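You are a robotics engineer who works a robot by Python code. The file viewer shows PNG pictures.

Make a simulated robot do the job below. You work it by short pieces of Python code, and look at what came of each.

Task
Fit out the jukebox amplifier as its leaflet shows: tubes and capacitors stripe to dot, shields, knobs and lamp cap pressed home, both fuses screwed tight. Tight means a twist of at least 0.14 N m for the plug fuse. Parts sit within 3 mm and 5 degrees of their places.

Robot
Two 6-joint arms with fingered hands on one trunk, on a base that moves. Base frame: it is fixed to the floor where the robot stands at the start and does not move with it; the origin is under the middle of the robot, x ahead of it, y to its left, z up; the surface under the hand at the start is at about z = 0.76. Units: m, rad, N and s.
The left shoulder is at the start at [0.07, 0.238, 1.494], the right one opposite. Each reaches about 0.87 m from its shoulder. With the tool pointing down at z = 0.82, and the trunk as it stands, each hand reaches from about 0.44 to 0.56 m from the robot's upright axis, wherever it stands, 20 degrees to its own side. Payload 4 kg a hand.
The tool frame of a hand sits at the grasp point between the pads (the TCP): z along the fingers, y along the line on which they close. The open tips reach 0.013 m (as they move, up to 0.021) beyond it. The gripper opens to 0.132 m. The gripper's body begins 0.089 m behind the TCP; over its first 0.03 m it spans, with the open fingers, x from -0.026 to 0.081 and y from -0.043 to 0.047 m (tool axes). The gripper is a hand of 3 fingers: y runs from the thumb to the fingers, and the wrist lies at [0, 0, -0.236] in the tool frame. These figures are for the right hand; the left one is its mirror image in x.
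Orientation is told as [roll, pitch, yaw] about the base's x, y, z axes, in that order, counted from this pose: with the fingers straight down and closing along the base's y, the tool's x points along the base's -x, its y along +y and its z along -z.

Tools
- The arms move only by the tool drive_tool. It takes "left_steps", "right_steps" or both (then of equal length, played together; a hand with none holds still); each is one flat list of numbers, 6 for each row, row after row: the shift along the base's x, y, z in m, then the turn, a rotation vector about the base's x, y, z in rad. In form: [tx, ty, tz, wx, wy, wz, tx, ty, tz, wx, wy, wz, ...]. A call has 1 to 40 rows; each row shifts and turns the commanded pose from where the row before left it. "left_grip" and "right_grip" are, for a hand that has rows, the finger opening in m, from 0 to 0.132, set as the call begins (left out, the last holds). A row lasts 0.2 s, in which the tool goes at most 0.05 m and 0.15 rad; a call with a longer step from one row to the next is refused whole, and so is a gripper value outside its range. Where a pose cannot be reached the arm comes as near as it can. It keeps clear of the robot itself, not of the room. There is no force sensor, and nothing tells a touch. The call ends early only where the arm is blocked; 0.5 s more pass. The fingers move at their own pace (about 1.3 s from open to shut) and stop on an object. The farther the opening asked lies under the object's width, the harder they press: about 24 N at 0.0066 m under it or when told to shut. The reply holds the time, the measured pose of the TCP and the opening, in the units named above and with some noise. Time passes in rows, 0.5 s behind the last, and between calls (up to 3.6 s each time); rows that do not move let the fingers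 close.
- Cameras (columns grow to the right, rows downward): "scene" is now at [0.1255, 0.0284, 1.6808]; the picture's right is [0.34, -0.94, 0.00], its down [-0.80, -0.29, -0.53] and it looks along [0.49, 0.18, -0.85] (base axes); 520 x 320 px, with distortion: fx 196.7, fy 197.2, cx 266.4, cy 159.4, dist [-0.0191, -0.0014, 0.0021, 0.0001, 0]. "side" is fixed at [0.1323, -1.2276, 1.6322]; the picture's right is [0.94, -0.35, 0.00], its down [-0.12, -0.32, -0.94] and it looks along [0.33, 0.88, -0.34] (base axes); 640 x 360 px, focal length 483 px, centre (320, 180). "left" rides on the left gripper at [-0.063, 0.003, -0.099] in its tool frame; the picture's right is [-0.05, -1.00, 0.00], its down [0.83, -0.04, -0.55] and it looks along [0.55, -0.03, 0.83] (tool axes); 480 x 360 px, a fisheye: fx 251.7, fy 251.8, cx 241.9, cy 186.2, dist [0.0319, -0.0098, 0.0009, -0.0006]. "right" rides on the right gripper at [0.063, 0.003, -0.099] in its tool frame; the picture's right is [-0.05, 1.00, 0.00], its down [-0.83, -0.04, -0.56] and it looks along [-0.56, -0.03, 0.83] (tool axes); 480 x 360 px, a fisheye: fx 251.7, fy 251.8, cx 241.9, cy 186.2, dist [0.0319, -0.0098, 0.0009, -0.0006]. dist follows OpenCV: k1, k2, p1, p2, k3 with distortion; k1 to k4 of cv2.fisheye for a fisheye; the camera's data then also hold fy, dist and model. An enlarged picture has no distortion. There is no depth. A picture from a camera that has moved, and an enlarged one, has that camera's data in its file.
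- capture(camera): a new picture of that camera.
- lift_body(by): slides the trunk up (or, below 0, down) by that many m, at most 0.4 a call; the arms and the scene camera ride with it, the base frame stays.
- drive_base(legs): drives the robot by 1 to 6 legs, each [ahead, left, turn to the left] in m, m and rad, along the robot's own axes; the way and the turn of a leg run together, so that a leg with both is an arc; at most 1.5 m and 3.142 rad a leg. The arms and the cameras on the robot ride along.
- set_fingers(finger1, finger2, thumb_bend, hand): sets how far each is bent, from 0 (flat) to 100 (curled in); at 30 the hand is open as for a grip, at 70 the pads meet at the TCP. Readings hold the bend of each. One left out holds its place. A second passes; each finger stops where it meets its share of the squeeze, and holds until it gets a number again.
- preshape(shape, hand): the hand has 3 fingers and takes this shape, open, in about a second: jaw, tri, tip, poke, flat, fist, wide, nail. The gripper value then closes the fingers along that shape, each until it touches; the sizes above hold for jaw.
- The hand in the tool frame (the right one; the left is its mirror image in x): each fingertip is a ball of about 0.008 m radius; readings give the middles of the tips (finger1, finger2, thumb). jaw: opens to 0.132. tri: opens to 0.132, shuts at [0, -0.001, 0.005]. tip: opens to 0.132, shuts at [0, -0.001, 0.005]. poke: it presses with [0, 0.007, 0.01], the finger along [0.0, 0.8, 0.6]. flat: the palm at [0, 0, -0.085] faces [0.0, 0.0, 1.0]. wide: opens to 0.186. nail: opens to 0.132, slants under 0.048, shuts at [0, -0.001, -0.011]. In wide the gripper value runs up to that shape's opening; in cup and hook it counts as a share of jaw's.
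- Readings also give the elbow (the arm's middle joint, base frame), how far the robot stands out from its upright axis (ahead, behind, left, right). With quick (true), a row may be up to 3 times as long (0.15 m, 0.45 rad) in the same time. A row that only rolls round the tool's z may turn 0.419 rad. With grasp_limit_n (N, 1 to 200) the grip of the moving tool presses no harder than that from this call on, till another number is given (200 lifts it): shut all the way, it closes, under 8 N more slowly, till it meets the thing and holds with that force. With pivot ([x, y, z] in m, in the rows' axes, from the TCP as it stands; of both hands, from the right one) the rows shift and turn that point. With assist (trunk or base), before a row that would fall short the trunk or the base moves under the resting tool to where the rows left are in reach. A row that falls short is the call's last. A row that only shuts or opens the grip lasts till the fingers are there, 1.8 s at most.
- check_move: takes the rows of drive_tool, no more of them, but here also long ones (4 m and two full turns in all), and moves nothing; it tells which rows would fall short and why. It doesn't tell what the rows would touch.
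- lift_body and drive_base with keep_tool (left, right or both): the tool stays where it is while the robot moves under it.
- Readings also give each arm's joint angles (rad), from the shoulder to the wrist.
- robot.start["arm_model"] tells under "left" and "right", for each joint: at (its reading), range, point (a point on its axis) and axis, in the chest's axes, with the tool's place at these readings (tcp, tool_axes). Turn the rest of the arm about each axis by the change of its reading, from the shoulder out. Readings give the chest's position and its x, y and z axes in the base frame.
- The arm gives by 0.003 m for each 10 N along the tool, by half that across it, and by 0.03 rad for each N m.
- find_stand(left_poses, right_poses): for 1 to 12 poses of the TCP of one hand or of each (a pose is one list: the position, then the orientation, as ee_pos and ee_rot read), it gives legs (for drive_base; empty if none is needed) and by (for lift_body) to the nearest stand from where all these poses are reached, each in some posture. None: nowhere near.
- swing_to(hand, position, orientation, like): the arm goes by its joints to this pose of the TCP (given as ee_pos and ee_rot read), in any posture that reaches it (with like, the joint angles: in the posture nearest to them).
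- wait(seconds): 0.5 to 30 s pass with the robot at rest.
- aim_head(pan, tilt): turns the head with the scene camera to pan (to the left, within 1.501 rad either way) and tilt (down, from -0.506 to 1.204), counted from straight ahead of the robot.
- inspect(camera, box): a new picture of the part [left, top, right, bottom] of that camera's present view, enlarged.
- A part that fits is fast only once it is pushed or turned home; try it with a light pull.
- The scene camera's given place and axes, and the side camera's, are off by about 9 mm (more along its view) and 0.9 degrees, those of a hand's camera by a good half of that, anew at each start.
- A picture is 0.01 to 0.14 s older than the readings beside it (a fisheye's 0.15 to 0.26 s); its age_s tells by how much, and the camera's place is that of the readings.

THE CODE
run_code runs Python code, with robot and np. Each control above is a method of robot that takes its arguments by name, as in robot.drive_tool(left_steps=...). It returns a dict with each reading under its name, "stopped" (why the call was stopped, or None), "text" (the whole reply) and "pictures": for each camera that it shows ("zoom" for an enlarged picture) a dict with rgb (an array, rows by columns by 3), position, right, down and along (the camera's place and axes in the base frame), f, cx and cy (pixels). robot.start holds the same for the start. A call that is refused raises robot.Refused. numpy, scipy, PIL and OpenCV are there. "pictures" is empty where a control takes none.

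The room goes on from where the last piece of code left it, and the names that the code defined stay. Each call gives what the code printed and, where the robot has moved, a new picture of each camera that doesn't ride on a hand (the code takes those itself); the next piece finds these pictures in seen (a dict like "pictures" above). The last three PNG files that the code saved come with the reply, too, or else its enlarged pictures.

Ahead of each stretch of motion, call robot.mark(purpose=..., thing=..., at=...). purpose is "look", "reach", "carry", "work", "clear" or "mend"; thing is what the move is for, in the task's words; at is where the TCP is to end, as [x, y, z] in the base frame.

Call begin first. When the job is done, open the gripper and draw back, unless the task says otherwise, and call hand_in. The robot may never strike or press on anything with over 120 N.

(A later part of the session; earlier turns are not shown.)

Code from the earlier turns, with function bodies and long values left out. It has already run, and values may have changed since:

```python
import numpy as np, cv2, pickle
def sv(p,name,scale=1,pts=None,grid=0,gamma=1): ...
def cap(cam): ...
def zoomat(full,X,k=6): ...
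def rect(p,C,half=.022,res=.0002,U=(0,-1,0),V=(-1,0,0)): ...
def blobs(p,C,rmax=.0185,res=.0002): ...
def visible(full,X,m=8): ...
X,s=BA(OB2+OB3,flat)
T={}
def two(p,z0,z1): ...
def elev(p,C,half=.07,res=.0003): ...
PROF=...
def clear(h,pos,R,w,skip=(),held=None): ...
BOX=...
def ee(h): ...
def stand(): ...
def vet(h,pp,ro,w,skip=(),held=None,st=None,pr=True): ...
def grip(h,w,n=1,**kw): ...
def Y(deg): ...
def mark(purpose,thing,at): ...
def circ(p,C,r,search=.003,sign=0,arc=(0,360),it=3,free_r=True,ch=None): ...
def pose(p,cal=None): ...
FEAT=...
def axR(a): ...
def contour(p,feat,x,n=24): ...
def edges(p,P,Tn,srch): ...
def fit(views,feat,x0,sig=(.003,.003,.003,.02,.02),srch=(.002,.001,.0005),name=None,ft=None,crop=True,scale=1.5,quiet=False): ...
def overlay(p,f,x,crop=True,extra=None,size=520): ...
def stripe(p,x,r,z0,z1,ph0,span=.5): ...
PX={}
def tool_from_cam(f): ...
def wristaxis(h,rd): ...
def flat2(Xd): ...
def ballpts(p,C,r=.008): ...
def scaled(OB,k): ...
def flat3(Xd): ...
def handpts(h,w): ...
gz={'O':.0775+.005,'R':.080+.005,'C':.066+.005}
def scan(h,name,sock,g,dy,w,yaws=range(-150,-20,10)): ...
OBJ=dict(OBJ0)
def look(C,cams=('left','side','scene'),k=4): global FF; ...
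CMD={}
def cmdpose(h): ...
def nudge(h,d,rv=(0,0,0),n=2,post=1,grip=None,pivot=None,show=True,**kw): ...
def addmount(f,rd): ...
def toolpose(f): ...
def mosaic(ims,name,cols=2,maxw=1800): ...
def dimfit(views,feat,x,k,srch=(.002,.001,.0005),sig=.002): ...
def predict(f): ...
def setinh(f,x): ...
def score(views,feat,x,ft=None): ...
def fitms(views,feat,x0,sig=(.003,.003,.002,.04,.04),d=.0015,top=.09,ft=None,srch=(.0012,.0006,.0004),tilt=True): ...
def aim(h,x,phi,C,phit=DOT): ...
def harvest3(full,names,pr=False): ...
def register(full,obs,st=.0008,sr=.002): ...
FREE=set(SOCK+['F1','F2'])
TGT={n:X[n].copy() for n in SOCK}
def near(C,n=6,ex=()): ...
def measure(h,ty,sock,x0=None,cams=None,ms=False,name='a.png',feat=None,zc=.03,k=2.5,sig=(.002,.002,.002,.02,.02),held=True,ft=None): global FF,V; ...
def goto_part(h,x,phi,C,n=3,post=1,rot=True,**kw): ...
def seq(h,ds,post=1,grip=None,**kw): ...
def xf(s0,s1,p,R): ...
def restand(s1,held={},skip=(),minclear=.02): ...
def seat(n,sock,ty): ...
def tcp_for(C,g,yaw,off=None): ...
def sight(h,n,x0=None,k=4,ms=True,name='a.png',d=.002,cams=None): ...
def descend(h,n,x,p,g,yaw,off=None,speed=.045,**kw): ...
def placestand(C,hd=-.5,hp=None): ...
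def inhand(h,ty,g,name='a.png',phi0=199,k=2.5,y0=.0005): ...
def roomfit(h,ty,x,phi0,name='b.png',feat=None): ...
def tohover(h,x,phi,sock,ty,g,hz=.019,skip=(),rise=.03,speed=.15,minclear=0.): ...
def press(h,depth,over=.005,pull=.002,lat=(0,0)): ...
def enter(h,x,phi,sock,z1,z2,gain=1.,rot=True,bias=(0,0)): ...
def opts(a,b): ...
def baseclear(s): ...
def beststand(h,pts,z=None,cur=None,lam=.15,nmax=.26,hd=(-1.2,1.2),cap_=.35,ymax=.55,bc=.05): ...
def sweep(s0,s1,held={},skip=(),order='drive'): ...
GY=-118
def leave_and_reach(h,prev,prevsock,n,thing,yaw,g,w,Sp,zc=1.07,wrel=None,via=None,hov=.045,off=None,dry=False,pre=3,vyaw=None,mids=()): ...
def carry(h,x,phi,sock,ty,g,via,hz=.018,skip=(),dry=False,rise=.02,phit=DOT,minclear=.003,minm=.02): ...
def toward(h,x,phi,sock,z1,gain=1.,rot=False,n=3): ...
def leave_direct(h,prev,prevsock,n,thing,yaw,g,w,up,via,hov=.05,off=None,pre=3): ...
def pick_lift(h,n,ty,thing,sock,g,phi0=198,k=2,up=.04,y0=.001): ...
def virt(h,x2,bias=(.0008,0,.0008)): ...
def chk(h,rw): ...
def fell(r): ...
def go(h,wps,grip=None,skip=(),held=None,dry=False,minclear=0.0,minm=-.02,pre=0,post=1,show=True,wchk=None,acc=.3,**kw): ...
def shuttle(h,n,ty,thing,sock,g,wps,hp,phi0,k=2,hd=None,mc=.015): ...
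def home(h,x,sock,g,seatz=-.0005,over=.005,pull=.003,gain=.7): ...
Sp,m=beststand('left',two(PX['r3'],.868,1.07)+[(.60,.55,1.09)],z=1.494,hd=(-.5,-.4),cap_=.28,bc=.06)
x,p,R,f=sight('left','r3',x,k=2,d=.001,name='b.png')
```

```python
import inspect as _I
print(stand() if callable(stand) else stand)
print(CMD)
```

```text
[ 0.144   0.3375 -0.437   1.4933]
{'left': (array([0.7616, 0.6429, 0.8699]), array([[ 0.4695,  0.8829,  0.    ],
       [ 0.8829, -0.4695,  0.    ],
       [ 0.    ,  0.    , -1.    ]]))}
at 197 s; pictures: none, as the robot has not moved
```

```python
np.set_printoptions(precision=4,suppress=True,linewidth=200)
print('OBJ');[print(k,v) for k,v in OBJ.items()]
print('BOX');[print(k,v) for k,v in (BOX.items() if isinstance(BOX,dict) else enumerate(BOX))]
print('PROF',PROF)
print('FEAT',FEAT)
print('TGT',TGT)
print('X',X)
print('FREE',FREE, GY)
print('T',T)
```

```text
OBJ
r3 ('O', array([0.7629, 0.6427, 0.7795]))
p0 ('P', array([0.3595, 0.4199, 0.78  ]))
p1 ('P', array([0.3882, 0.3735, 0.78  ]))
p2 ('P', array([0.4177, 0.3271, 0.78  ]))
sh0 ('S', array([ 0.9489, -0.1517,  0.76  ]))
sh1 ('S', array([ 0.9122, -0.2429,  0.76  ]))
sh2 ('S', array([ 0.9633, -0.3303,  0.76  ]))
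fuseL ('F', array([0.43  , 0.6028, 0.76  ]))
fuseR ('F', array([ 0.7331, -0.0427,  0.76  ]))
knobL ('K', array([0.3284, 0.6498, 0.76  ]))
knobR1 ('K', array([ 0.7418, -0.1281,  0.76  ]))
knobR2 ('K', array([ 0.9301, -0.0886,  0.76  ]))
lamp ('L', array([0.5615, 0.4429, 0.76  ]))
sR1 ('sq', array([0.5792, 0.1414, 0.8286]))
sR2 ('sq', array([0.5909, 0.0794, 0.8286]))
sC1 ('sq', array([0.6024, 0.0186, 0.8286]))
sC2 ('sq', array([ 0.6135, -0.0404,  0.8286]))
sO1 ('sq', array([0.4763, 0.2288, 0.8286]))
sO2 ('sq', array([0.4892, 0.1599, 0.8286]))
sO3 ('sq', array([0.5022, 0.0911, 0.8286]))
sO4 ('sq', array([0.5152, 0.0224, 0.8285]))
sP1 ('rd', array([ 0.5281, -0.0392,  0.8286]))
sP2 ('rd', array([ 0.5386, -0.0953,  0.8286]))
sP3 ('rd', array([ 0.5492, -0.1512,  0.8286]))
sF1 ('fh', array([0.3945, 0.2131, 0.83  ]))
sF2 ('fh', array([0.4074, 0.1444, 0.83  ]))
sK1 ('sh', array([ 0.4403, -0.0305,  0.83  ]))
sK2 ('sh', array([ 0.4519, -0.0934,  0.83  ]))
sK3 ('sh', array([ 0.4642, -0.1575,  0.83  ]))
sL ('lp', array([0.4198, 0.0766, 0.83  ]))
iR1 ('R', array([0.5788, 0.1409, 0.8463]))
iR2 ('R', array([0.5905, 0.0789, 0.8464]))
iC1 ('C', array([0.602 , 0.018 , 0.8464]))
iC2 ('C', array([ 0.6132, -0.041 ,  0.8464]))
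iO1 ('O', array([0.4758, 0.2283, 0.8464]))
iO2 ('O', array([0.4888, 0.1594, 0.8464]))
iO3 ('O', array([0.5018, 0.0906, 0.8463]))
BOX
leaflet (array([0.7219, 0.3056, 0.8938]), array([[ 0.231 ,  0.4671, -0.8535],
       [-0.973 ,  0.1093, -0.2035],
       [-0.0018,  0.8774,  0.4797]]), (0.213, np.float64(0.1524518198074213), 0.004))
tr1 (array([0.564, 0.221, 0.871]), array([[ 0.9827, -0.1853,  0.    ],
       [ 0.1853,  0.9827,  0.    ],
       [ 0.    ,  0.    ,  1.    ]]), (0.034, 0.036, 0.041))
tr2 (array([ 0.626, -0.124,  0.871]), array([[ 0.9827, -0.1853,  0.    ],
       [ 0.1853,  0.9827,  0.    ],
       [ 0.    ,  0.    ,  1.    ]]), (0.034, 0.036, 0.041))
chassis (array([0.5136, 0.0425, 0.795 ]), array([[ 0.9827, -0.1853,  0.    ],
       [ 0.1853,  0.9827,  0.    ],
       [ 0.    ,  0.    ,  1.    ]]), (0.131, 0.229, 0.035))
tray (array([ 0.731, -0.343,  0.791]), array([[ 0.9945, -0.1045,  0.    ],
       [ 0.1045,  0.9945,  0.    ],
       [ 0.    ,  0.    ,  1.    ]]), (0.13, 0.113, 0.031))
jukebox (array([0.5  , 1.35 , 0.692]), array([[ 0.9827, -0.1853,  0.    ],
       [ 0.1853,  0.9827,  0.    ],
       [ 0.    ,  0.    ,  1.    ]]), (0.4, 0.33, 0.7))
rack (array([0.654 , 0.641 , 0.7705]), array([[ 0.9455, -0.3256,  0.    ],
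       [ 0.3256,  0.9455,  0.    ],
       [ 0.    ,  0.    ,  1.    ]]), (0.137, 0.068, 0.0105))
rack2 (array([0.3885, 0.3736, 0.77  ]), array([[ 0.5289,  0.8487,  0.    ],
       [-0.8487,  0.5289,  0.    ],
       [ 0.    ,  0.    ,  1.    ]]), (0.0865, 0.0315, 0.01))
PROF {'O': ([0, 0.03, 0.075, 0.104, 0.119], [0.016, 0.016, 0.0228, 0.0177, 0.008]), 'R': ([0, 0.03, 0.04, 0.088, 0.103], [0.016, 0.016, 0.0178, 0.0178, 0.01]), 'C': ([0, 0.077], [0.017, 0.017]), 'P': ([0, 0.021, 0.028, 0.053, 0.066], [0.0125, 0.0125, 0.0132, 0.0132, 0.008]), 'S': ([0, 0.089], [0.0187, 0.0187]), 'K': ([0, 0.024], [0.016, 0.016]), 'F': ([0, 0.017, 0.018, 0.036], [0.012, 0.012, 0.016, 0.016]), 'L': ([0, 0.012, 0.026], [0.011, 0.011, 0.004]), 'sq': ([0, 0.016], [0.022, 0.022]), 'rd': ([0, 0.016], [0.017, 0.017]), 'fh': ([0, 0.02], [0.02, 0.02]), 'sh': ([0, 0.021], [0.004, 0.004]), 'lp': ([0, 0.017], [0.007, 0.006])}
FEAT {'R': [('c', 0.0003, 0.016, 'low'), ('s', 0.003, 0.027, 0.016, 0.016), ('c', 0.1009, 0.004, 'all'), ('c', 0.0863, 0.0107, 'front'), ('c', 0.0744, 0.01, 'front'), ('s', 0.045, 0.085, 0.0177, 0.0177)], 'O': [('c', 0.0003, 0.0161, 'low'), ('s', 0.003, 0.027, 0.0161, 0.0161), ('c', 0.1166, 0.0051, 'all'), ('c', 0.1023, 0.0138, 'front'), ('c', 0.0904, 0.013, 'front'), ('s', 0.045, 0.07, 0.0178, 0.0223)], 'C': [('c', 0.0004, 0.0171, 'low'), ('s', 0.004, 0.071, 0.0171, 0.0171), ('c', 0.0768, 0.0137, 'all')], 'P': [('c', 0.0004, 0.0125, 'low'), ('s', 0.002, 0.019, 0.0125, 0.0125), ('c', 0.021, 0.0125, 'front'), ('c', 0.0643, 0.003, 'all')]}
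TGT {'R1': array([0.5788, 0.1409, 0.8463]), 'R2': array([0.5905, 0.0789, 0.8464]), 'C1': array([0.602 , 0.018 , 0.8464]), 'C2': array([ 0.6132, -0.041 ,  0.8464]), 'O1': array([0.4758, 0.2283, 0.8464]), 'O2': array([0.4888, 0.1594, 0.8464]), 'O3': array([0.5018, 0.0906, 0.8463]), 'O4': array([0.5148, 0.0218, 0.8464]), 'P1': array([ 0.5277, -0.0399,  0.8464]), 'P2': array([ 0.5383, -0.0959,  0.8464]), 'P3': array([ 0.5489, -0.1519,  0.8464])}
X {'C1': array([0.602 , 0.018 , 0.8464]), 'C1d': array([0.5883, 0.0154, 0.8464]), 'C2': array([ 0.6132, -0.041 ,  0.8464]), 'C2d': array([ 0.5995, -0.0436,  0.8464]), 'F1': array([0.3923, 0.2124, 0.8502]), 'F2': array([0.4053, 0.1436, 0.8502]), 'O1': array([0.4758, 0.2283, 0.8464]), 'O1d': array([0.462 , 0.2256, 0.8464]), 'O2': array([0.4888, 0.1594, 0.8464]), 'O2d': array([0.4751, 0.1568, 0.8464]), 'O3': array([0.5018, 0.0906, 0.8463]), 'O3d': array([0.488 , 0.088 , 0.8464]), 'O4': array([0.5148, 0.0218, 0.8464]), 'O4d': array([0.5011, 0.0192, 0.8464]), 'P1': array([ 0.5277, -0.0399,  0.8464]), 'P1d': array([ 0.5182, -0.0417,  0.8464]), 'P2': array([ 0.5383, -0.0959,  0.8464]), 'P2d': array([ 0.5288, -0.0977,  0.8464]), 'P3': array([ 0.5489, -0.1519,  0.8464]), 'P3d': array([ 0.5394, -0.1537,  0.8464]), 'R1': array([0.5788, 0.1409, 0.8463]), 'R1d': array([0.565 , 0.1383, 0.8464]), 'R2': array([0.5905, 0.0789, 0.8464]), 'R2d': array([0.5767, 0.0763, 0.8464]), 'fuseL': array([0.4278, 0.6035, 0.7954]), 'fuseR': array([ 0.7321, -0.044 ,  0.7954]), 'knobL': array([0.3258, 0.6509, 0.7835]), 'knobR1': array([ 0.7408, -0.1297,  0.7834]), 'knobR2': array([ 0.9298, -0.09  ,  0.7832]), 'cl0': array([0.5411, 0.6426, 0.8565]), 'cr2': array([0.697 , 0.6208, 0.8548]), 'hub0': array([ 0.6378, -0.0323,  1.2756]), 'hub1': array([0.6166, 0.5612, 1.1666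]), 'hfp': array([0.6626, 0.5531, 0.9748]), 'hfd': array([0.6558, 0.5581, 0.9414]), 'htp': array([0.573 , 0.6126, 0.9759]), 'htd': array([0.5876, 0.6067, 0.9454])}
FREE {'P2', 'P3', 'P1', 'F1', 'O4', 'F2'} -118
T {'rackNL': array([0.5031, 0.6611, 0.7892]), 'rackNR': array([0.5466, 0.5326, 0.7893]), 't_o_r0': array([0.5664, 0.5735, 0.9045]), 't_r_r1': array([0.6311, 0.5945, 0.8902]), 't_c_r2': array([0.6981, 0.6194, 0.8651]), 't_o_l1': array([0.6082, 0.6616, 0.906 ]), 't_o_l2': array([0.6737, 0.6852, 0.905 ]), 't_r_l3': array([0.74  , 0.7072, 0.8899]), 't_c_l0': array([0.5435, 0.6398, 0.8664]), 's_o_r0_bot': array([0.5507, 0.5699, 0.7906]), 's_o_r0_top': array([0.5505, 0.5679, 0.8155]), 's_r_r1_bot': array([0.6172, 0.5928, 0.79  ]), 's_r_r1_top': array([0.6161, 0.5901, 0.8157]), 's_c_top': array([0.681 , 0.6122, 0.8613]), 'r2a': array([0.3695, 0.4639, 0.7882]), 'r2b': array([0.3158, 0.4303, 0.788 ]), 'r2c': array([0.4073, 0.2835, 0.7879]), 'r2d': array([0.4611, 0.3168, 0.7881]), 'r2b_low': array([0.3159, 0.4307, 0.7687]), 'p0': array([0.3595, 0.4199, 0.8526]), 'p1': array([0.3882, 0.3735, 0.8525]), 'p2': array([0.4177, 0.3271, 0.8524]), 'chNL': array([0.3421, 0.2425, 0.8373]), 'sh0': array([ 0.9489, -0.1517,  0.8574]), 'sh1': array([ 0.9122, -0.2429,  0.8573]), 'lfTL': array([0.7447, 0.5264, 1.0359]), 'lfTR': array([0.8416, 0.1181, 1.0352]), 'K1': array([ 0.4403, -0.0305,  0.8583]), 'K2': array([ 0.4519, -0.0934,  0.8581]), 'K3': array([ 0.4642, -0.1575,  0.8586]), 'L': array([0.4198, 0.0766, 0.8546]), 'lamp': array([0.5615, 0.4429, 0.791 ]), 'tr1a': array([0.587 , 0.252 , 0.9193]), 'tr2': array([ 0.5919, -0.1085,  0.9121]), 'jk': array([0.7534, 1.0831, 1.3627]), 'chNR': array([ 0.4277, -0.206 ,  0.8373])}
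at 197 s; pictures: none, as the robot has not moved
```

```python
p0=CMD['left'][0]
for wps in ([((.60,.55,1.09),Y(GY-7),.18)],[((.70,.635,1.03),Y(GY-3),.18,.05),((.58,.54,1.09),Y(GY-7),.18)]):
    go('left',[(p0+[0,0,.018],None,.04),(p0+[0,0,.05],None,.12,.015)]+wps,skip=('r3','rack','rack2','table'),held=('O',.09),dry=True,wchk=.04)
print(placestand(TGT['O4'],hd=stand()[2],hp=np.r_[.44,.42,0]))
```

```text
rows 13 margins [0.73 0.12 0.29 1.8  0.49 2.55] clear 28.6 mm leaflet row 7
rows 14 margins [0.7  0.12 0.23 1.8  0.54 2.51] clear 35.4 mm leaflet row 4
[-0.0616 -0.1725 -0.437   1.494 ]
at 197 s; pictures: scene, side
```

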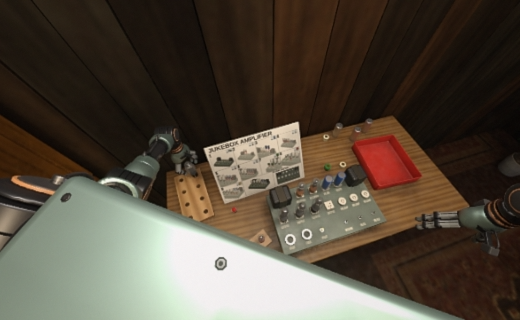

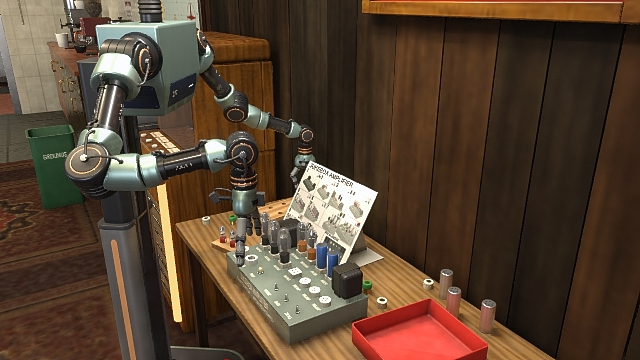

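```python
x,x2,phi,st=shuttle('left','r3','O','fourth output tube','O4',.090,[((.60,.55,1.09),Y(GY-7),.18)],(.44,.42),191)
print(x,x2,phi,st)
```

```text
t 198.9 left [0.7617 0.6418 0.8687] [   0.11   -0.23 -117.51] w 0.0328 q [ 0.29  0.56  0.    0.8   0.59 -1.2  -0.46] stand [ 0.144   0.3375 -0.437   1.4933]
   tips [[-0.0127, 0.0239, 0.0048], [0.0115, 0.0262, 0.0054], [0.0003, -0.0245, 0.0035]] [61.0, 59.0, 61.0]
rows 13 margins [0.73 0.12 0.29 1.8  0.49 2.55] clear 29.8 mm leaflet row 7
  base clear 49 mm
  sweep left 23 mm iO1
  sweep right 244 mm sK3
stand [-0.0666 -0.1707 -0.431   1.4928] wanted [-0.0616 -0.1725 -0.437   1.494 ]
t 205.3 left [0.394  0.0409 1.0886] [  -0.06   -0.23 -124.39] w 0.0328 q [-0.42  1.25  0.    2.21  1.07 -1.42  0.44] stand [-0.0666 -0.1707 -0.431   1.4928]
   tips [[-0.0119, 0.0233, 0.0055], [0.0115, 0.0262, 0.0054], [0.0003, -0.0245, 0.0035]] [61.0, 59.0, 61.0]
t 205.3 right [ 0.1222 -0.7222  1.0908] [ -0.06  -0.06 -24.98] w 0.132 q [-0.05  0.88  0.    1.93  0.9  -1.75 -1.29] stand [-0.0666 -0.1707 -0.431   1.4928]
   tips [[0.0114, 0.0746, 0.0054], [-0.0122, 0.0745, 0.005], [0.0001, -0.0752, 0.0045]] [30.0, 30.0, 30.0]
fit [0.3948 0.0407 1.0012] tilt deg [-0.18  0.98] sd [0.1  0.1  0.24] [0.08 0.08] [('left', 119, 0.77)]
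fit [0.3948 0.0407 1.0011] tilt deg [-0.19  1.  ] sd [0.1  0.1  0.24] [0.08 0.08] [('left', 121, 0.79)]
in hand [ 1.4   0.97 88.95] [0.45 0.59]
stripe (167.7, 3.1, 62)
fit [0.3958 0.0417 0.9998] tilt deg [-0.19  0.87] sd [0.12 0.16 0.09] [0.09 0.08] [('side', 121, 0.85), ('scene', 118, 0.71)]
room [ 0.3958  0.0417  0.9998 -0.0033  0.0152] [(191.9, 3.6, 78), (190.1, 3.4, 79)]
[ 0.3948  0.0407  1.0011 -0.0033  0.0175] [ 0.3958  0.0417  0.9998 -0.0033  0.0152] 167.7 [(191.9, 3.6, 78), (190.1, 3.4, 79)]
at 205 s; pictures: scene, side, a.png, b.png
```

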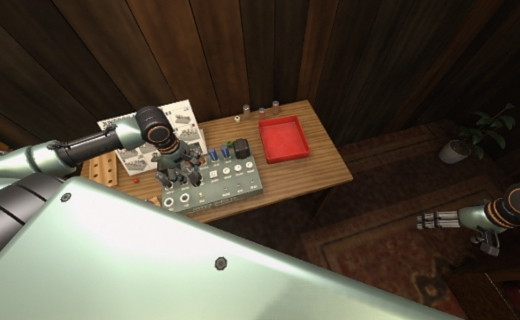

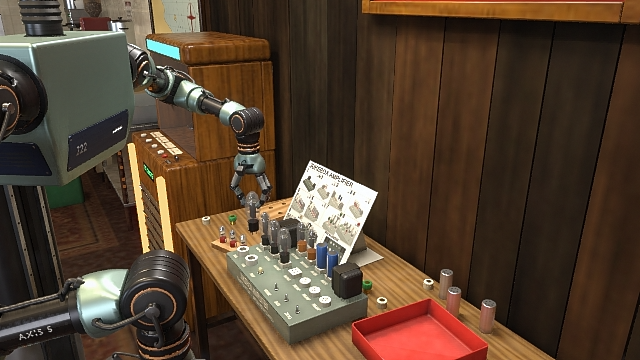

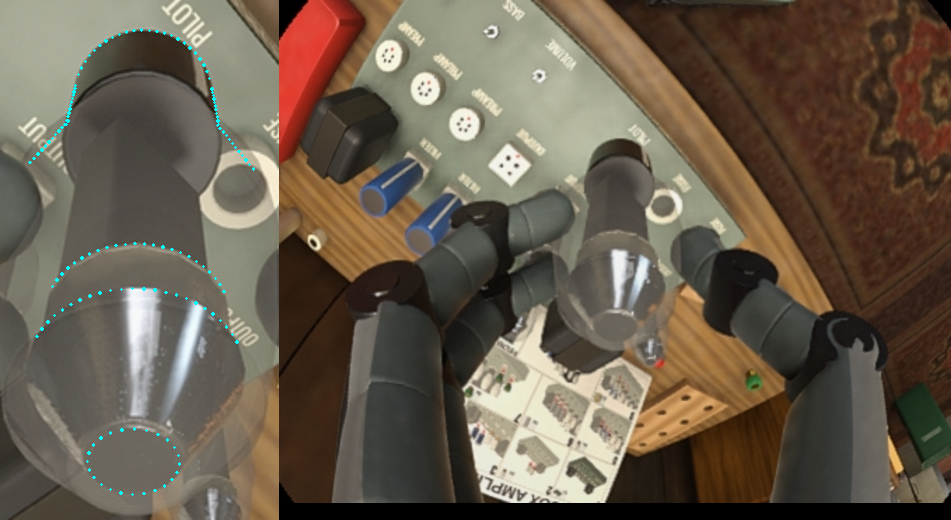

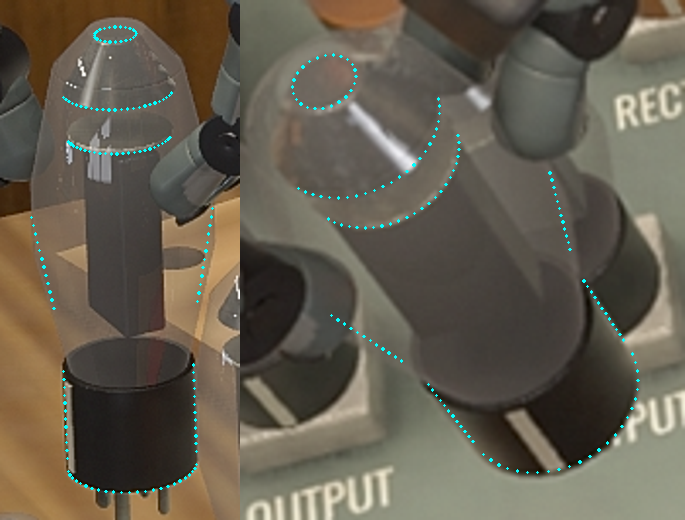

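```python
carry('left',virt('left',(x+x2)/2),190.4,'O4','O',.090,[np.r_[TGT['O4'][:2]+[-.005,-.002],1.04,.04]],skip=('r3',))
x,phi=measure('left','O','O4',ms=True,k=2)
```

```text
rows 11 margins [0.79 0.21 0.31 1.84 0.23 2.61] clear 22.1 mm chassis row 11
t 208.3 left [0.5135 0.0204 0.9546] [   0.4     0.8  -123.93] w 0.0328 q [ 0.08  0.49  0.    1.49  0.48 -1.57 -0.2 ] stand [-0.0666 -0.1708 -0.431   1.4929]
   tips [[-0.0119, 0.023, 0.0045], [0.0115, 0.0262, 0.0054], [0.0003, -0.0245, 0.0035]] [61.0, 59.0, 61.0]
   err mm [2.2 0.1 0.6] rot deg [0.24 0.15 0.44]
 reg scene 8 [ 0.21 -0.08  0.11 -0.11 -0.43 -0.05] rms 0.14
 reg left 6 [ 0.51  0.32 -0.95 -0.73 -1.04  1.51] rms 0.12
fit [0.5163 0.0214 0.8644] tilt deg [0.11 0.01] sd [0.08 0.09 0.09] [0.06 0.05] [('left', 109, 0.79), ('side', 116, 0.78), ('scene', 124, 0.83)]
in hand [ 1.68  0.93 89.37] [0.65 0.57]
OFF mm [ 1.52 -0.42 18.08] tilt [0.11 0.01] stripe 191.5 [(191.5, 3.2, 35), (191.5, 3.7, 62), (191.5, 3.3, 74)]
at 208 s; pictures: scene, side, a.png
```

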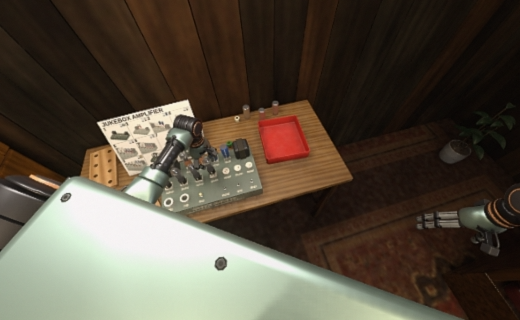

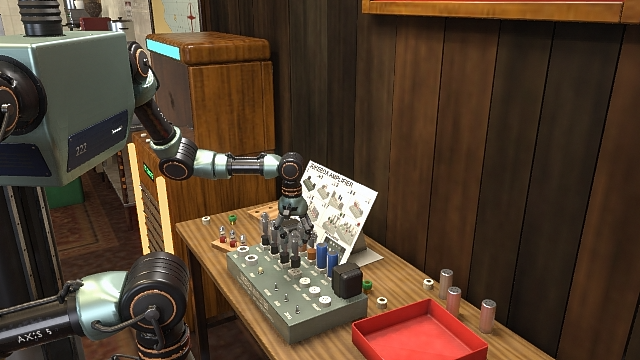

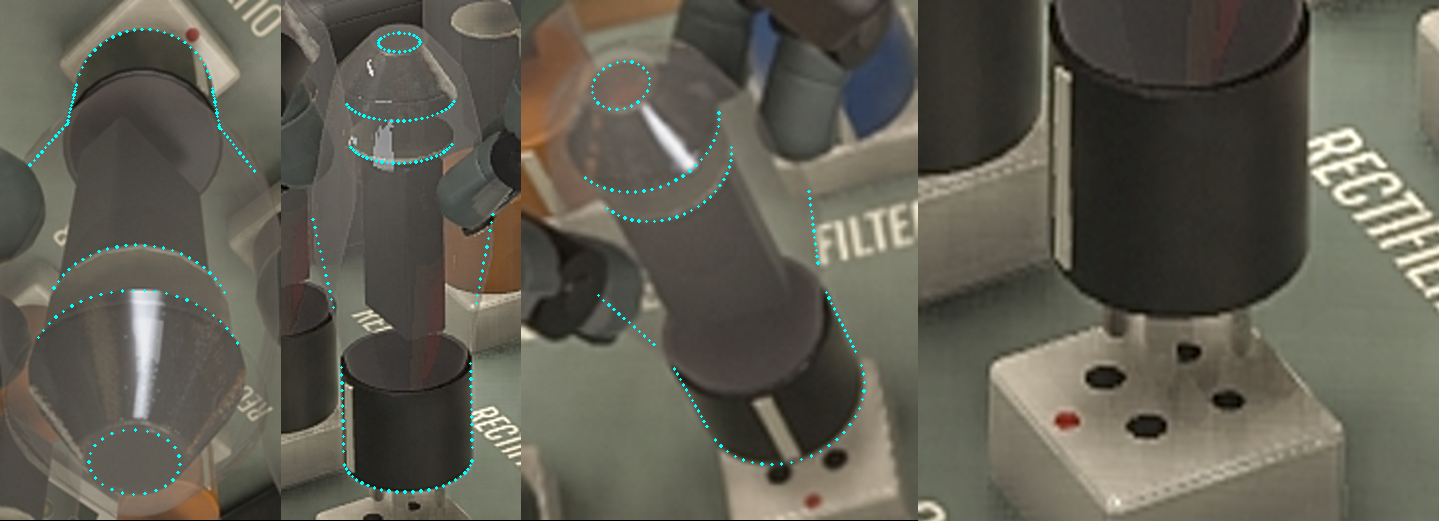

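```python
enter('left',x,None,'O4',.016,.0105,gain=.55,rot=False)
x,phi=measure('left','O','O4',x0=np.r_[TGT['O4']+[0.0003,0,.0105],x[3:]],ms=True,k=2)
```

```text
t 209.6 left [0.5116 0.0207 0.9472] [   0.4     0.8  -123.93] w 0.0328 q [ 0.08  0.49  0.    1.47  0.48 -1.55 -0.2 ] stand [-0.0666 -0.1708 -0.431   1.4929]
   tips [[-0.0119, 0.023, 0.0045], [0.0115, 0.0262, 0.0054], [0.0003, -0.0245, 0.0035]] [61.0, 59.0, 61.0]
   moved mm [-1.9  0.3 -7.4] err [1.1 0.2 0.7] rot [0.24 0.15 0.44]
 reg scene 8 [ 0.19 -0.11  0.09 -0.16 -0.39 -0.05] rms 0.15
 reg left 6 [ 0.02  0.56  0.53 -0.41 -0.5  -0.48] rms 0.23
fit [0.5149 0.0224 0.8583] tilt deg [-0.02  0.11] sd [0.09 0.09 0.09] [0.06 0.06] [('left', 105, 0.6), ('side', 121, 0.79), ('scene', 128, 0.76)]
in hand [ 2.07  1.17 90.52] [0.82 0.56]
OFF mm [ 0.05  0.59 11.94] tilt [-0.02  0.11] stripe 190.73333333333335 [(189.0, 3.8, 47), (191.9, 3.7, 65), (191.3, 3.3, 71)]
at 210 s; pictures: scene, side, a.png
```

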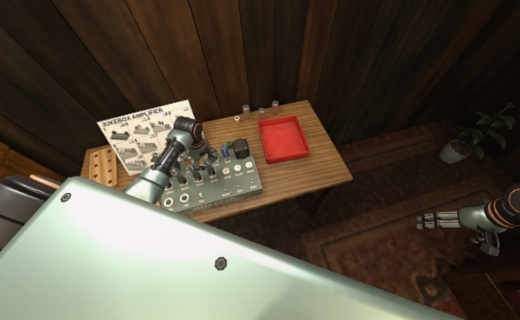

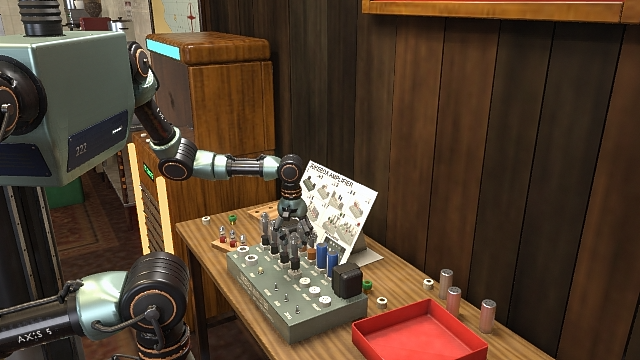

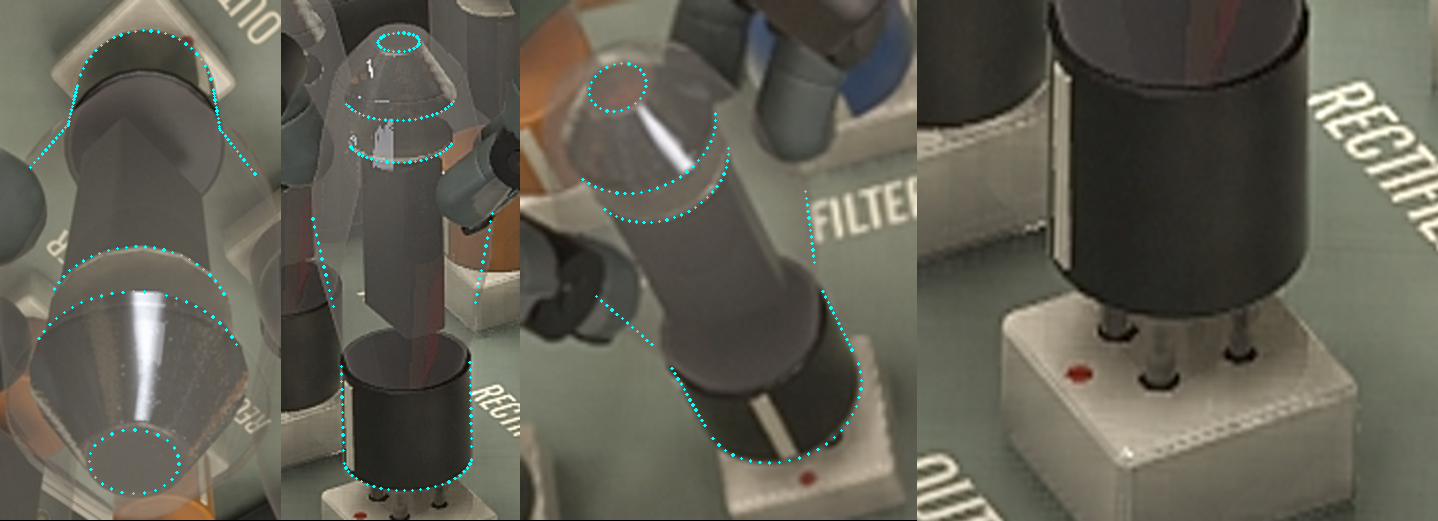

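```python
mark('work','fourth output tube',TGT['O4']+[0,0,.089])
x[2]-=.0005
home('left',x,'O4',.085)
x,phi=measure('left','O','O4',x0=np.r_[TGT['O4'],0,0],cams=('side','scene'),ms=True,k=2)
```

```text
t 212.1 left [0.5107 0.0206 0.9357] [   0.4     0.69 -124.05] w 0.0332 q [ 0.08  0.47  0.    1.44  0.46 -1.52 -0.22] stand [-0.0666 -0.1709 -0.431   1.4928]
   tips [[-0.0119, 0.023, 0.0045], [0.0111, 0.025, 0.0052], [0.0003, -0.0245, 0.0035]] [61.0, 60.0, 60.0]
   moved mm [ -0.9  -0.1 -11.5] err [ 0.4  0.5 -2.2] rot [0.15 0.22 0.33]
 reg scene 8 [ 0.19 -0.09  0.12 -0.12 -0.43 -0.05] rms 0.27
 reg left 6 [ 1.09  0.19 -0.34  0.44 -0.58 -0.27] rms 0.11
fit [0.5148 0.0218 0.8459] tilt deg [-0.03  0.04] sd [0.11 0.14 0.1 ] [0.09 0.08] [('side', 121, 0.82), ('scene', 123, 0.85)]
in hand [ 1.68  0.87 89.53] [0.7  0.44]
OFF mm [ 0.02 -0.01 -0.47] tilt [-0.03  0.04] stripe 191.7 [(191.1, 3.8, 56), (192.3, 3.2, 63)]
at 212 s; pictures: scene, side, a.png
```

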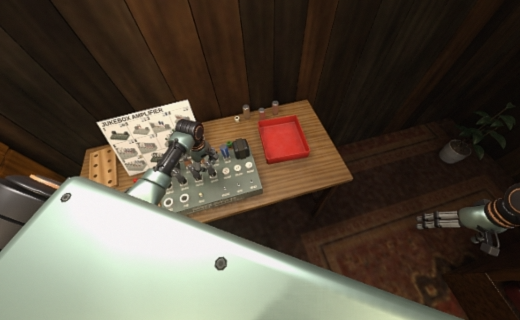

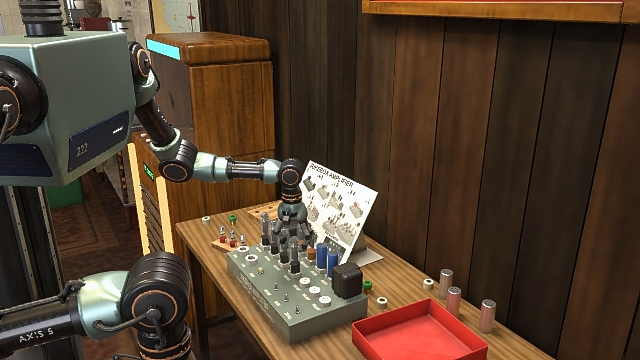

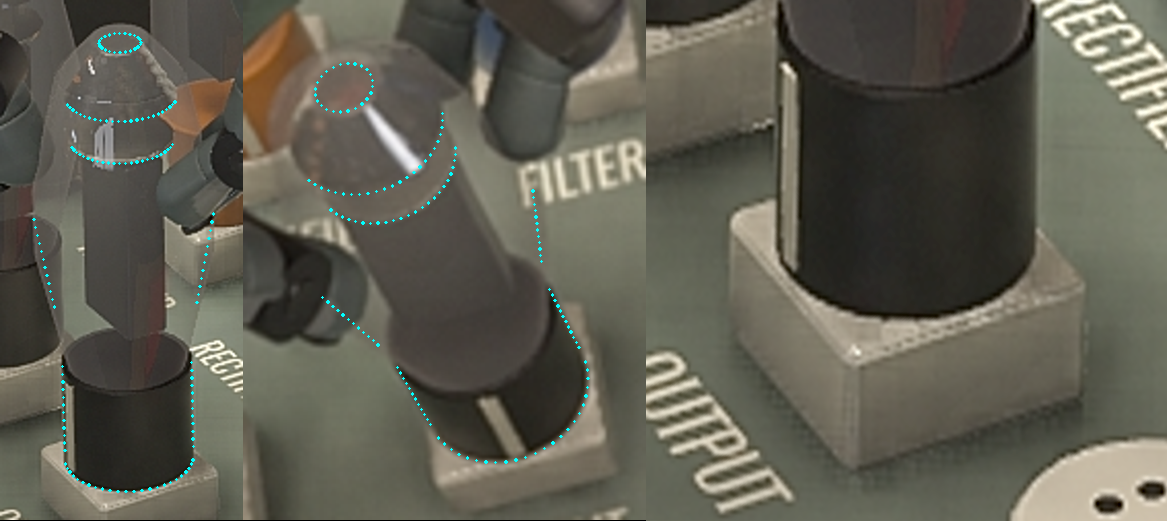

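```python
seat('r3','O4','O')
for k in ['P1','P2','P3']:
    TGT[k]=X[k]-0.0012*np.array([np.cos(np.radians(10.68)),np.sin(np.radians(10.68)),0])
    OBJ['s'+k]=('rd',np.r_[TGT[k][:2],.8304])
F={c:cap(c) for c in ['side','scene','left']}
ims=[]
for n in ['p0','p1','p2']:
    ims.append(sv(zoomat(F['side'],OBJ[n][1]+[0,0,.03],6),None,1))
ims.append(sv(zoomat(F['scene'],OBJ['p2'][1]+[0,0,.03],6),None,1))
ims.append(sv(zoomat(F['scene'],TGT['P2'],6),None,1))
ims.append(sv(zoomat(F['side'],TGT['P2'],6),None,1))
mosaic(ims,'a.png',3)
mosaic([sv(F['left'],None,2)],'b.png',1)
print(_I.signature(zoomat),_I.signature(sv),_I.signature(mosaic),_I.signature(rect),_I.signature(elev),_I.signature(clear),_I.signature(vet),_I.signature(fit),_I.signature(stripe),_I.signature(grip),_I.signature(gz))
```

```text
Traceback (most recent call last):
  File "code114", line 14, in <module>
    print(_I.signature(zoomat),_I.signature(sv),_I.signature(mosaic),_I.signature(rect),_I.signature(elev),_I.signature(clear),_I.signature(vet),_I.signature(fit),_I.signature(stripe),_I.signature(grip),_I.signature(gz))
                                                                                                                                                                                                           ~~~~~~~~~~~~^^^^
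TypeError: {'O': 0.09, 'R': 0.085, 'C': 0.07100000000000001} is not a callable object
at 212 s; pictures: a.png, b.png
```

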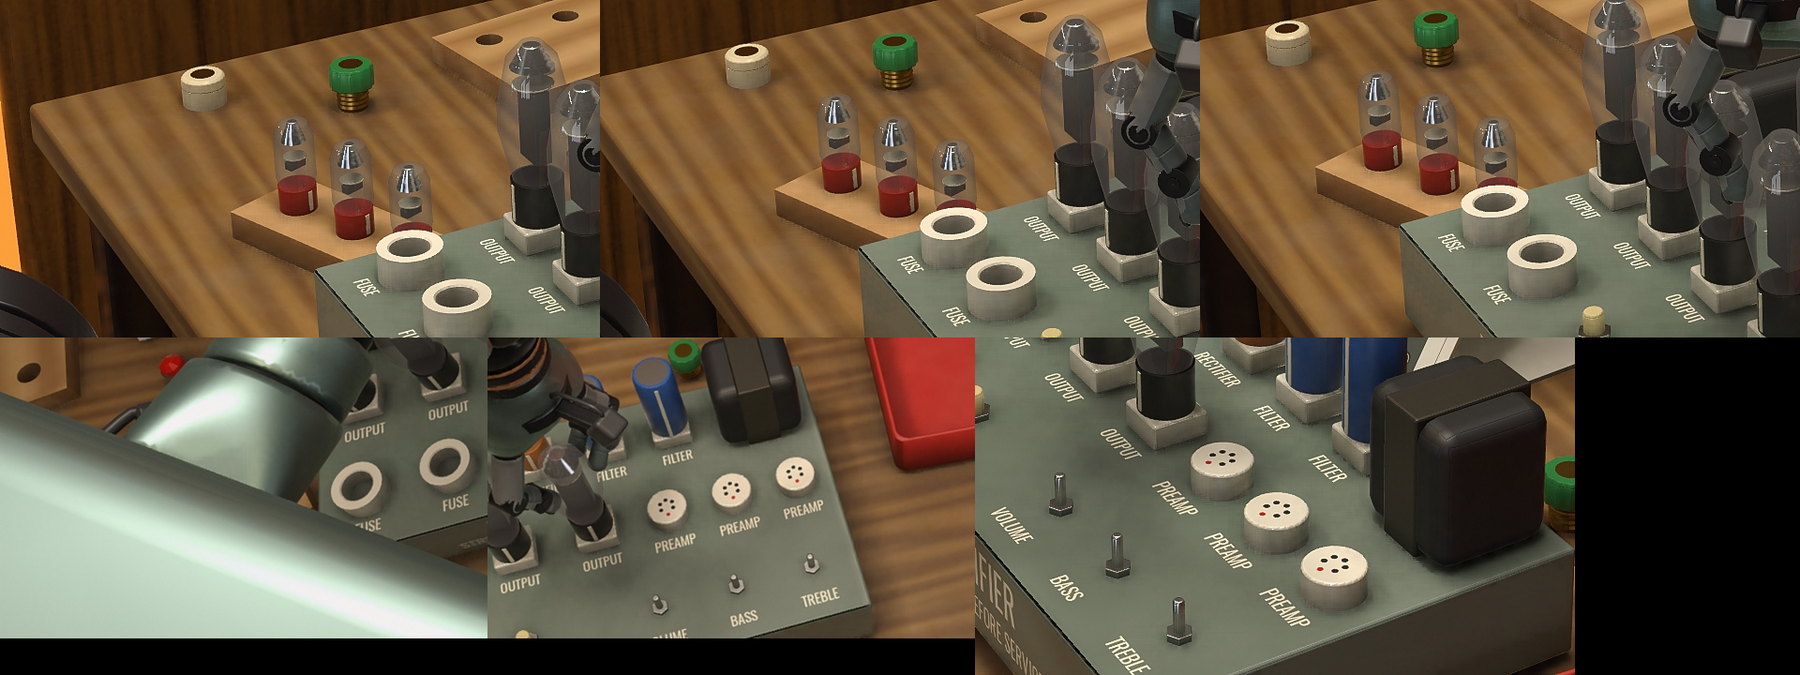

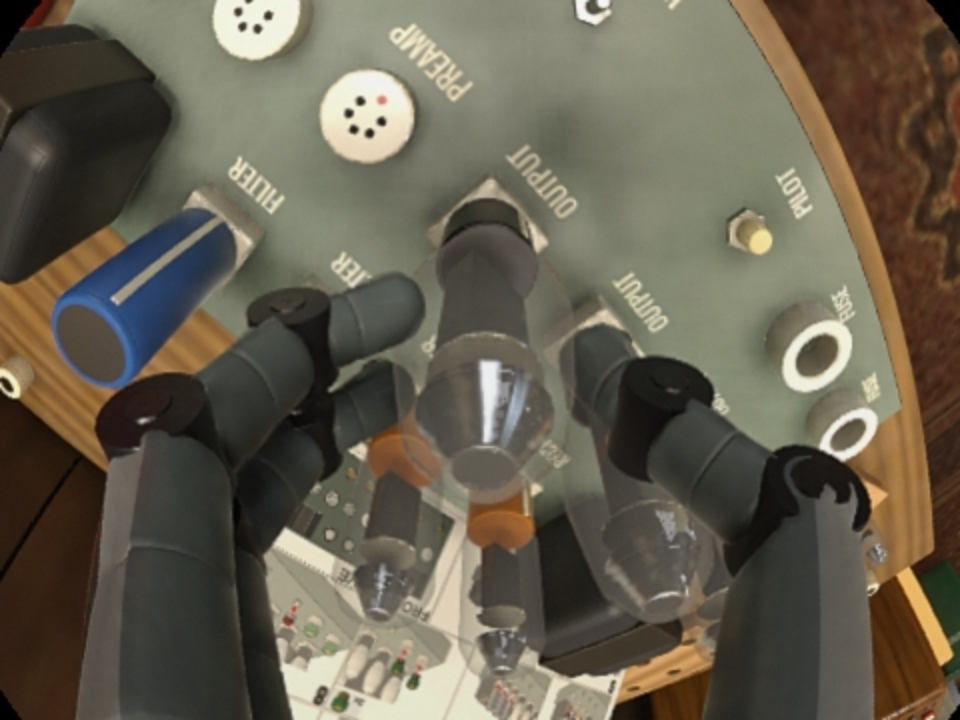

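```python
F={c:cap(c) for c in ['side','scene','left']}
for c in ['scene','left']:
    register(F[c],harvest3(F[c],list(FREE),pr=True),*((.0008,.002) if c=='left' else (.0004,.0005)))
ims=[]
for k in ['P1','P2','P3']:
    for c in F:
        if not visible(F[c],TGT[k],5): continue
        z=zoomat(F[c],TGT[k],6 if c!='left' else 3)
        try:
            P,r,e=circ(z,TGT[k],.016,.002,sign=-1);print(k,c,((P-TGT[k])*1000).round(2),round(r*1000,2),round(e*1000,3))
        except Exception as ex: print(k,c,ex)
        ims.append(sv(rect(z,TGT[k],.022,.0001),None,1))
mosaic(ims,'a.png',4)
```

```text
scene P2(0.0,0.1) P3(0.0,0.0) P1(-0.2,-0.1) F1(0.2,0.1) F2(0.1,0.1)
 reg scene 8 [ 0.19 -0.09  0.12 -0.12 -0.43 -0.06] rms 0.26
left P2(-0.0,0.0) P1(0.0,0.1) F1(0.0,-0.1) F2(-0.0,0.1)
 reg left 6 [ 1.11  0.13 -0.37  0.54 -0.53 -0.27] rms 0.14
P1 side [-0.65 -1.58  0.  ] 17.01 0.2
Traceback (most recent call last):
  File "code116", line 12, in <module>
    ims.append(sv(rect(z,TGT[k],.022,.0001),None,1))
               ~~^^^^^^^^^^^^^^^^^^^^^^^^^^^^^^^^^^
TypeError: Cannot handle this data type: (1, 1, 441, 3), |u1
at 212 s; pictures: 1024_zoom.png, 1025_zoom.png, 1026_zoom.png
```

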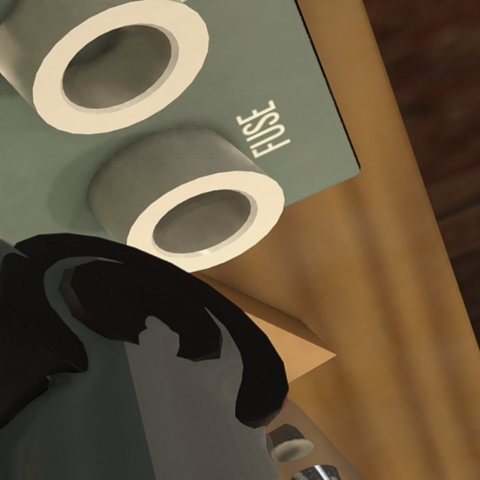

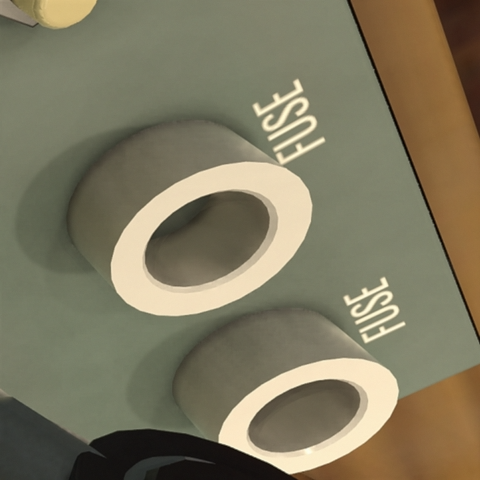

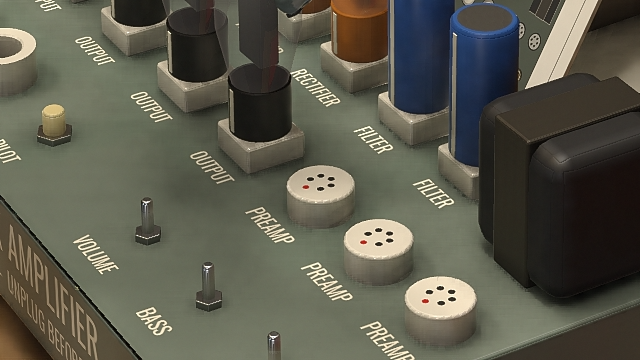

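```python
ims=[]
r_=rect(zoomat(F['side'],TGT['P1'],6),TGT['P1'],.022,.0001);print(type(r_),[type(a) for a in r_] if isinstance(r_,tuple) else (r_.keys() if isinstance(r_,dict) else ''))
for k in ['P1','P2','P3']:
    for c in F:
        if not visible(F[c],TGT[k],5): continue
        z=zoomat(F[c],TGT[k],6 if c!='left' else 3)
        b,_=blobs(z,TGT[k],.012)
        H=np.array([q['P'][:2] for q in b if not q['red']])
        if len(H)==5:
            A=np.c_[2*H,np.ones(5)];s=np.linalg.lstsq(A,(H**2).sum(1),rcond=None)[0];cc=s[:2];rr=np.sqrt(s[2]+cc@cc)
            print(k,c,'pin circle',((cc-TGT[k][:2])*1000).round(2),round(rr*1000,2),np.sort(np.degrees(np.arctan2(*(H-TGT[k][:2]).T[::-1]))%360).round(0))
# shafts/post
for n,key,zt in [('K1','sK1',.851),('K2','sK2',.851),('K3','sK3',.851),('L','sL',.847)]:
    C=np.r_[OBJ[key][1][:2]+[-.002,0],.84]
    for c in F:
        if visible(F[c],C,5): ims.append(sv(elev(zoomat(F[c],C,6 if c!='left' else 4),C,.018,.0001),None,1))
mosaic(ims,'a.png',5)
```

```text
<class 'tuple'> [<class 'numpy.ndarray'>, <class 'numpy.ndarray'>]
P1 side pin circle [-0. -0.] 5.99 [ 11.  70. 131. 251. 311.]
P1 scene pin circle [-0.17 -0.11] 6.0 [ 10.  72. 132. 249. 309.]
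P1 left pin circle [ 0.   -0.07] 6.0 [ 10.  70. 131. 251. 310.]
P2 side pin circle [-0.02 -0.07] 5.98 [ 10.  71. 132. 250. 310.]
P2 scene pin circle [0.02 0.06] 5.97 [ 11.  70. 130. 251. 311.]
P2 left pin circle [ 0.   -0.08] 6.0 [ 10.  70. 131. 251. 310.]
P3 side pin circle [-0.08  0.03] 5.99 [ 10.  71. 131. 251. 310.]
P3 scene pin circle [0.01 0.03] 6.0 [ 11.  71. 130. 251. 311.]
at 212 s; pictures: a.png
```

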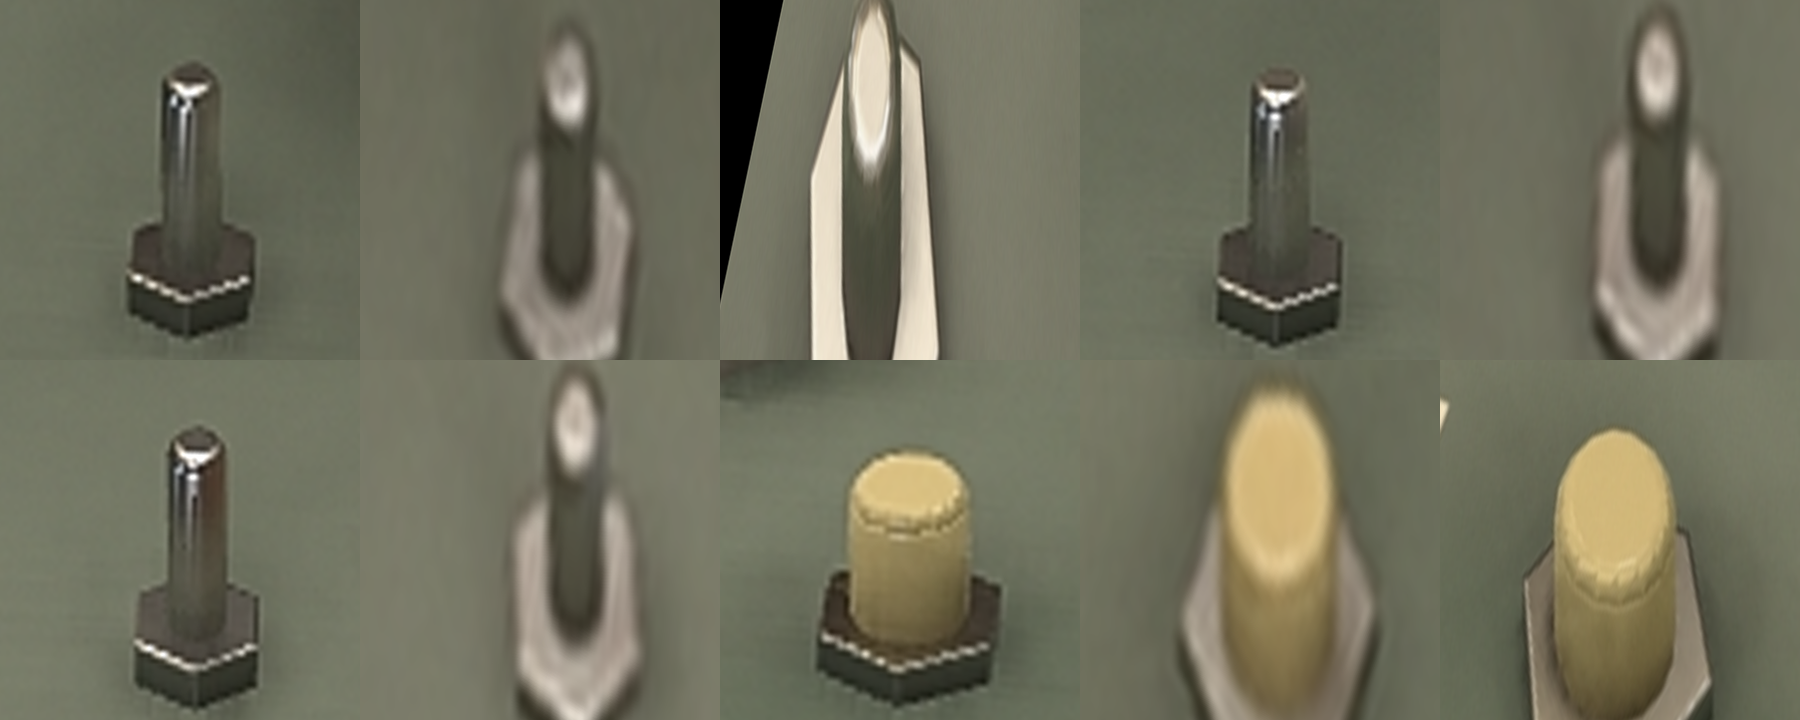

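```python
FEAT['sh']=[('s',.007,.018,.003,.003)]
FEAT['lp']=[('s',.007,.013,.006,.006),('c',.0165,.005,'all')]
ims=[];POST={}
for n,key,ty in [('K1','sK1','sh'),('K2','sK2','sh'),('K3','sK3','sh'),('L','sL','lp')]:
    C=np.r_[OBJ[key][1][:2]+[-.001,-.001],.830]
    V=[zoomat(F[c],C+[0,0,.01],6 if c!='left' else 4) for c in F if visible(F[c],C,5)]
    x,im=fitms(V,FEAT[ty],C,sig=(.003,.003,1e-4 if ty=='sh' else .002,1e-4,1e-4),tilt=False,d=.001,srch=(.001,.0006,.0004));ims+=im;POST[n]=x[:3].copy()
mosaic(ims,'a.png',5)
u=np.array([np.cos(np.radians(10.68)),np.sin(np.radians(10.68))]);v=np.array([-u[1],u[0]])
for k,c in list(POST.items())+list(TGT.items())+[('F1',X['F1']),('F2',X['F2'])]: print(k,c.round(4),((c[:2]-TGT['O4'][:2])@np.c_[u,v]*1000).round(1))
```

```text
fit [ 0.4389 -0.0328  0.83  ] tilt deg [-0. -0.] sd [0.09 0.1  0.1 ] [0.01 0.01] [('side', 24, 1.0), ('scene', 21, 0.43), ('left', 3, 0.67)]
fit [ 0.4509 -0.0971  0.83  ] tilt deg [ 0. -0.] sd [0.1  0.16 0.1 ] [0.01 0.01] [('side', 23, 1.0), ('scene', 22, 0.91)]
fit [ 0.4629 -0.1611  0.83  ] tilt deg [ 0. -0.] sd [0.1  0.15 0.1 ] [0.01 0.01] [('side', 24, 1.0), ('scene', 22, 0.95)]
fit [0.4183 0.0747 0.83  ] tilt deg [ 0. -0.] sd [0.05 0.09 0.16] [0.01 0.01] [('side', 48, 0.9), ('scene', 34, 1.0), ('left', 46, 0.61)]
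K1 [ 0.4389 -0.0328  0.83  ] [-84.7 -39.6]
K2 [ 0.4509 -0.0971  0.83  ] [ -84.9 -105.1]
K3 [ 0.4629 -0.1611  0.83  ] [ -84.9 -170.2]
L [0.4183 0.0747 0.83  ] [-85.   69.8]
R1 [0.5788 0.1409 0.8463] [ 84.9 105.1]
R2 [0.5905 0.0789 0.8464] [84.9 42. ]
C1 [0.602  0.018  0.8464] [ 85. -20.]
C2 [ 0.6132 -0.041   0.8464] [ 85. -80.]
O1 [0.4758 0.2283 0.8464] [ -0.1 210.1]
O2 [0.4888 0.1594 0.8464] [ -0.1 140. ]
O3 [0.5018 0.0906 0.8463] [-0. 70.]
O4 [0.5148 0.0218 0.8464] [0. 0.]
P1 [ 0.5265 -0.0401  0.8464] [  0.1 -63. ]
P2 [ 0.5371 -0.0961  0.8464] [   0.1 -120.1]
P3 [ 0.5478 -0.1521  0.8464] [   0.2 -177. ]
F1 [0.3923 0.2124 0.8502] [-85.1 209.9]
F2 [0.4053 0.1436 0.8502] [-85. 140.]
at 212 s; pictures: a.png
```

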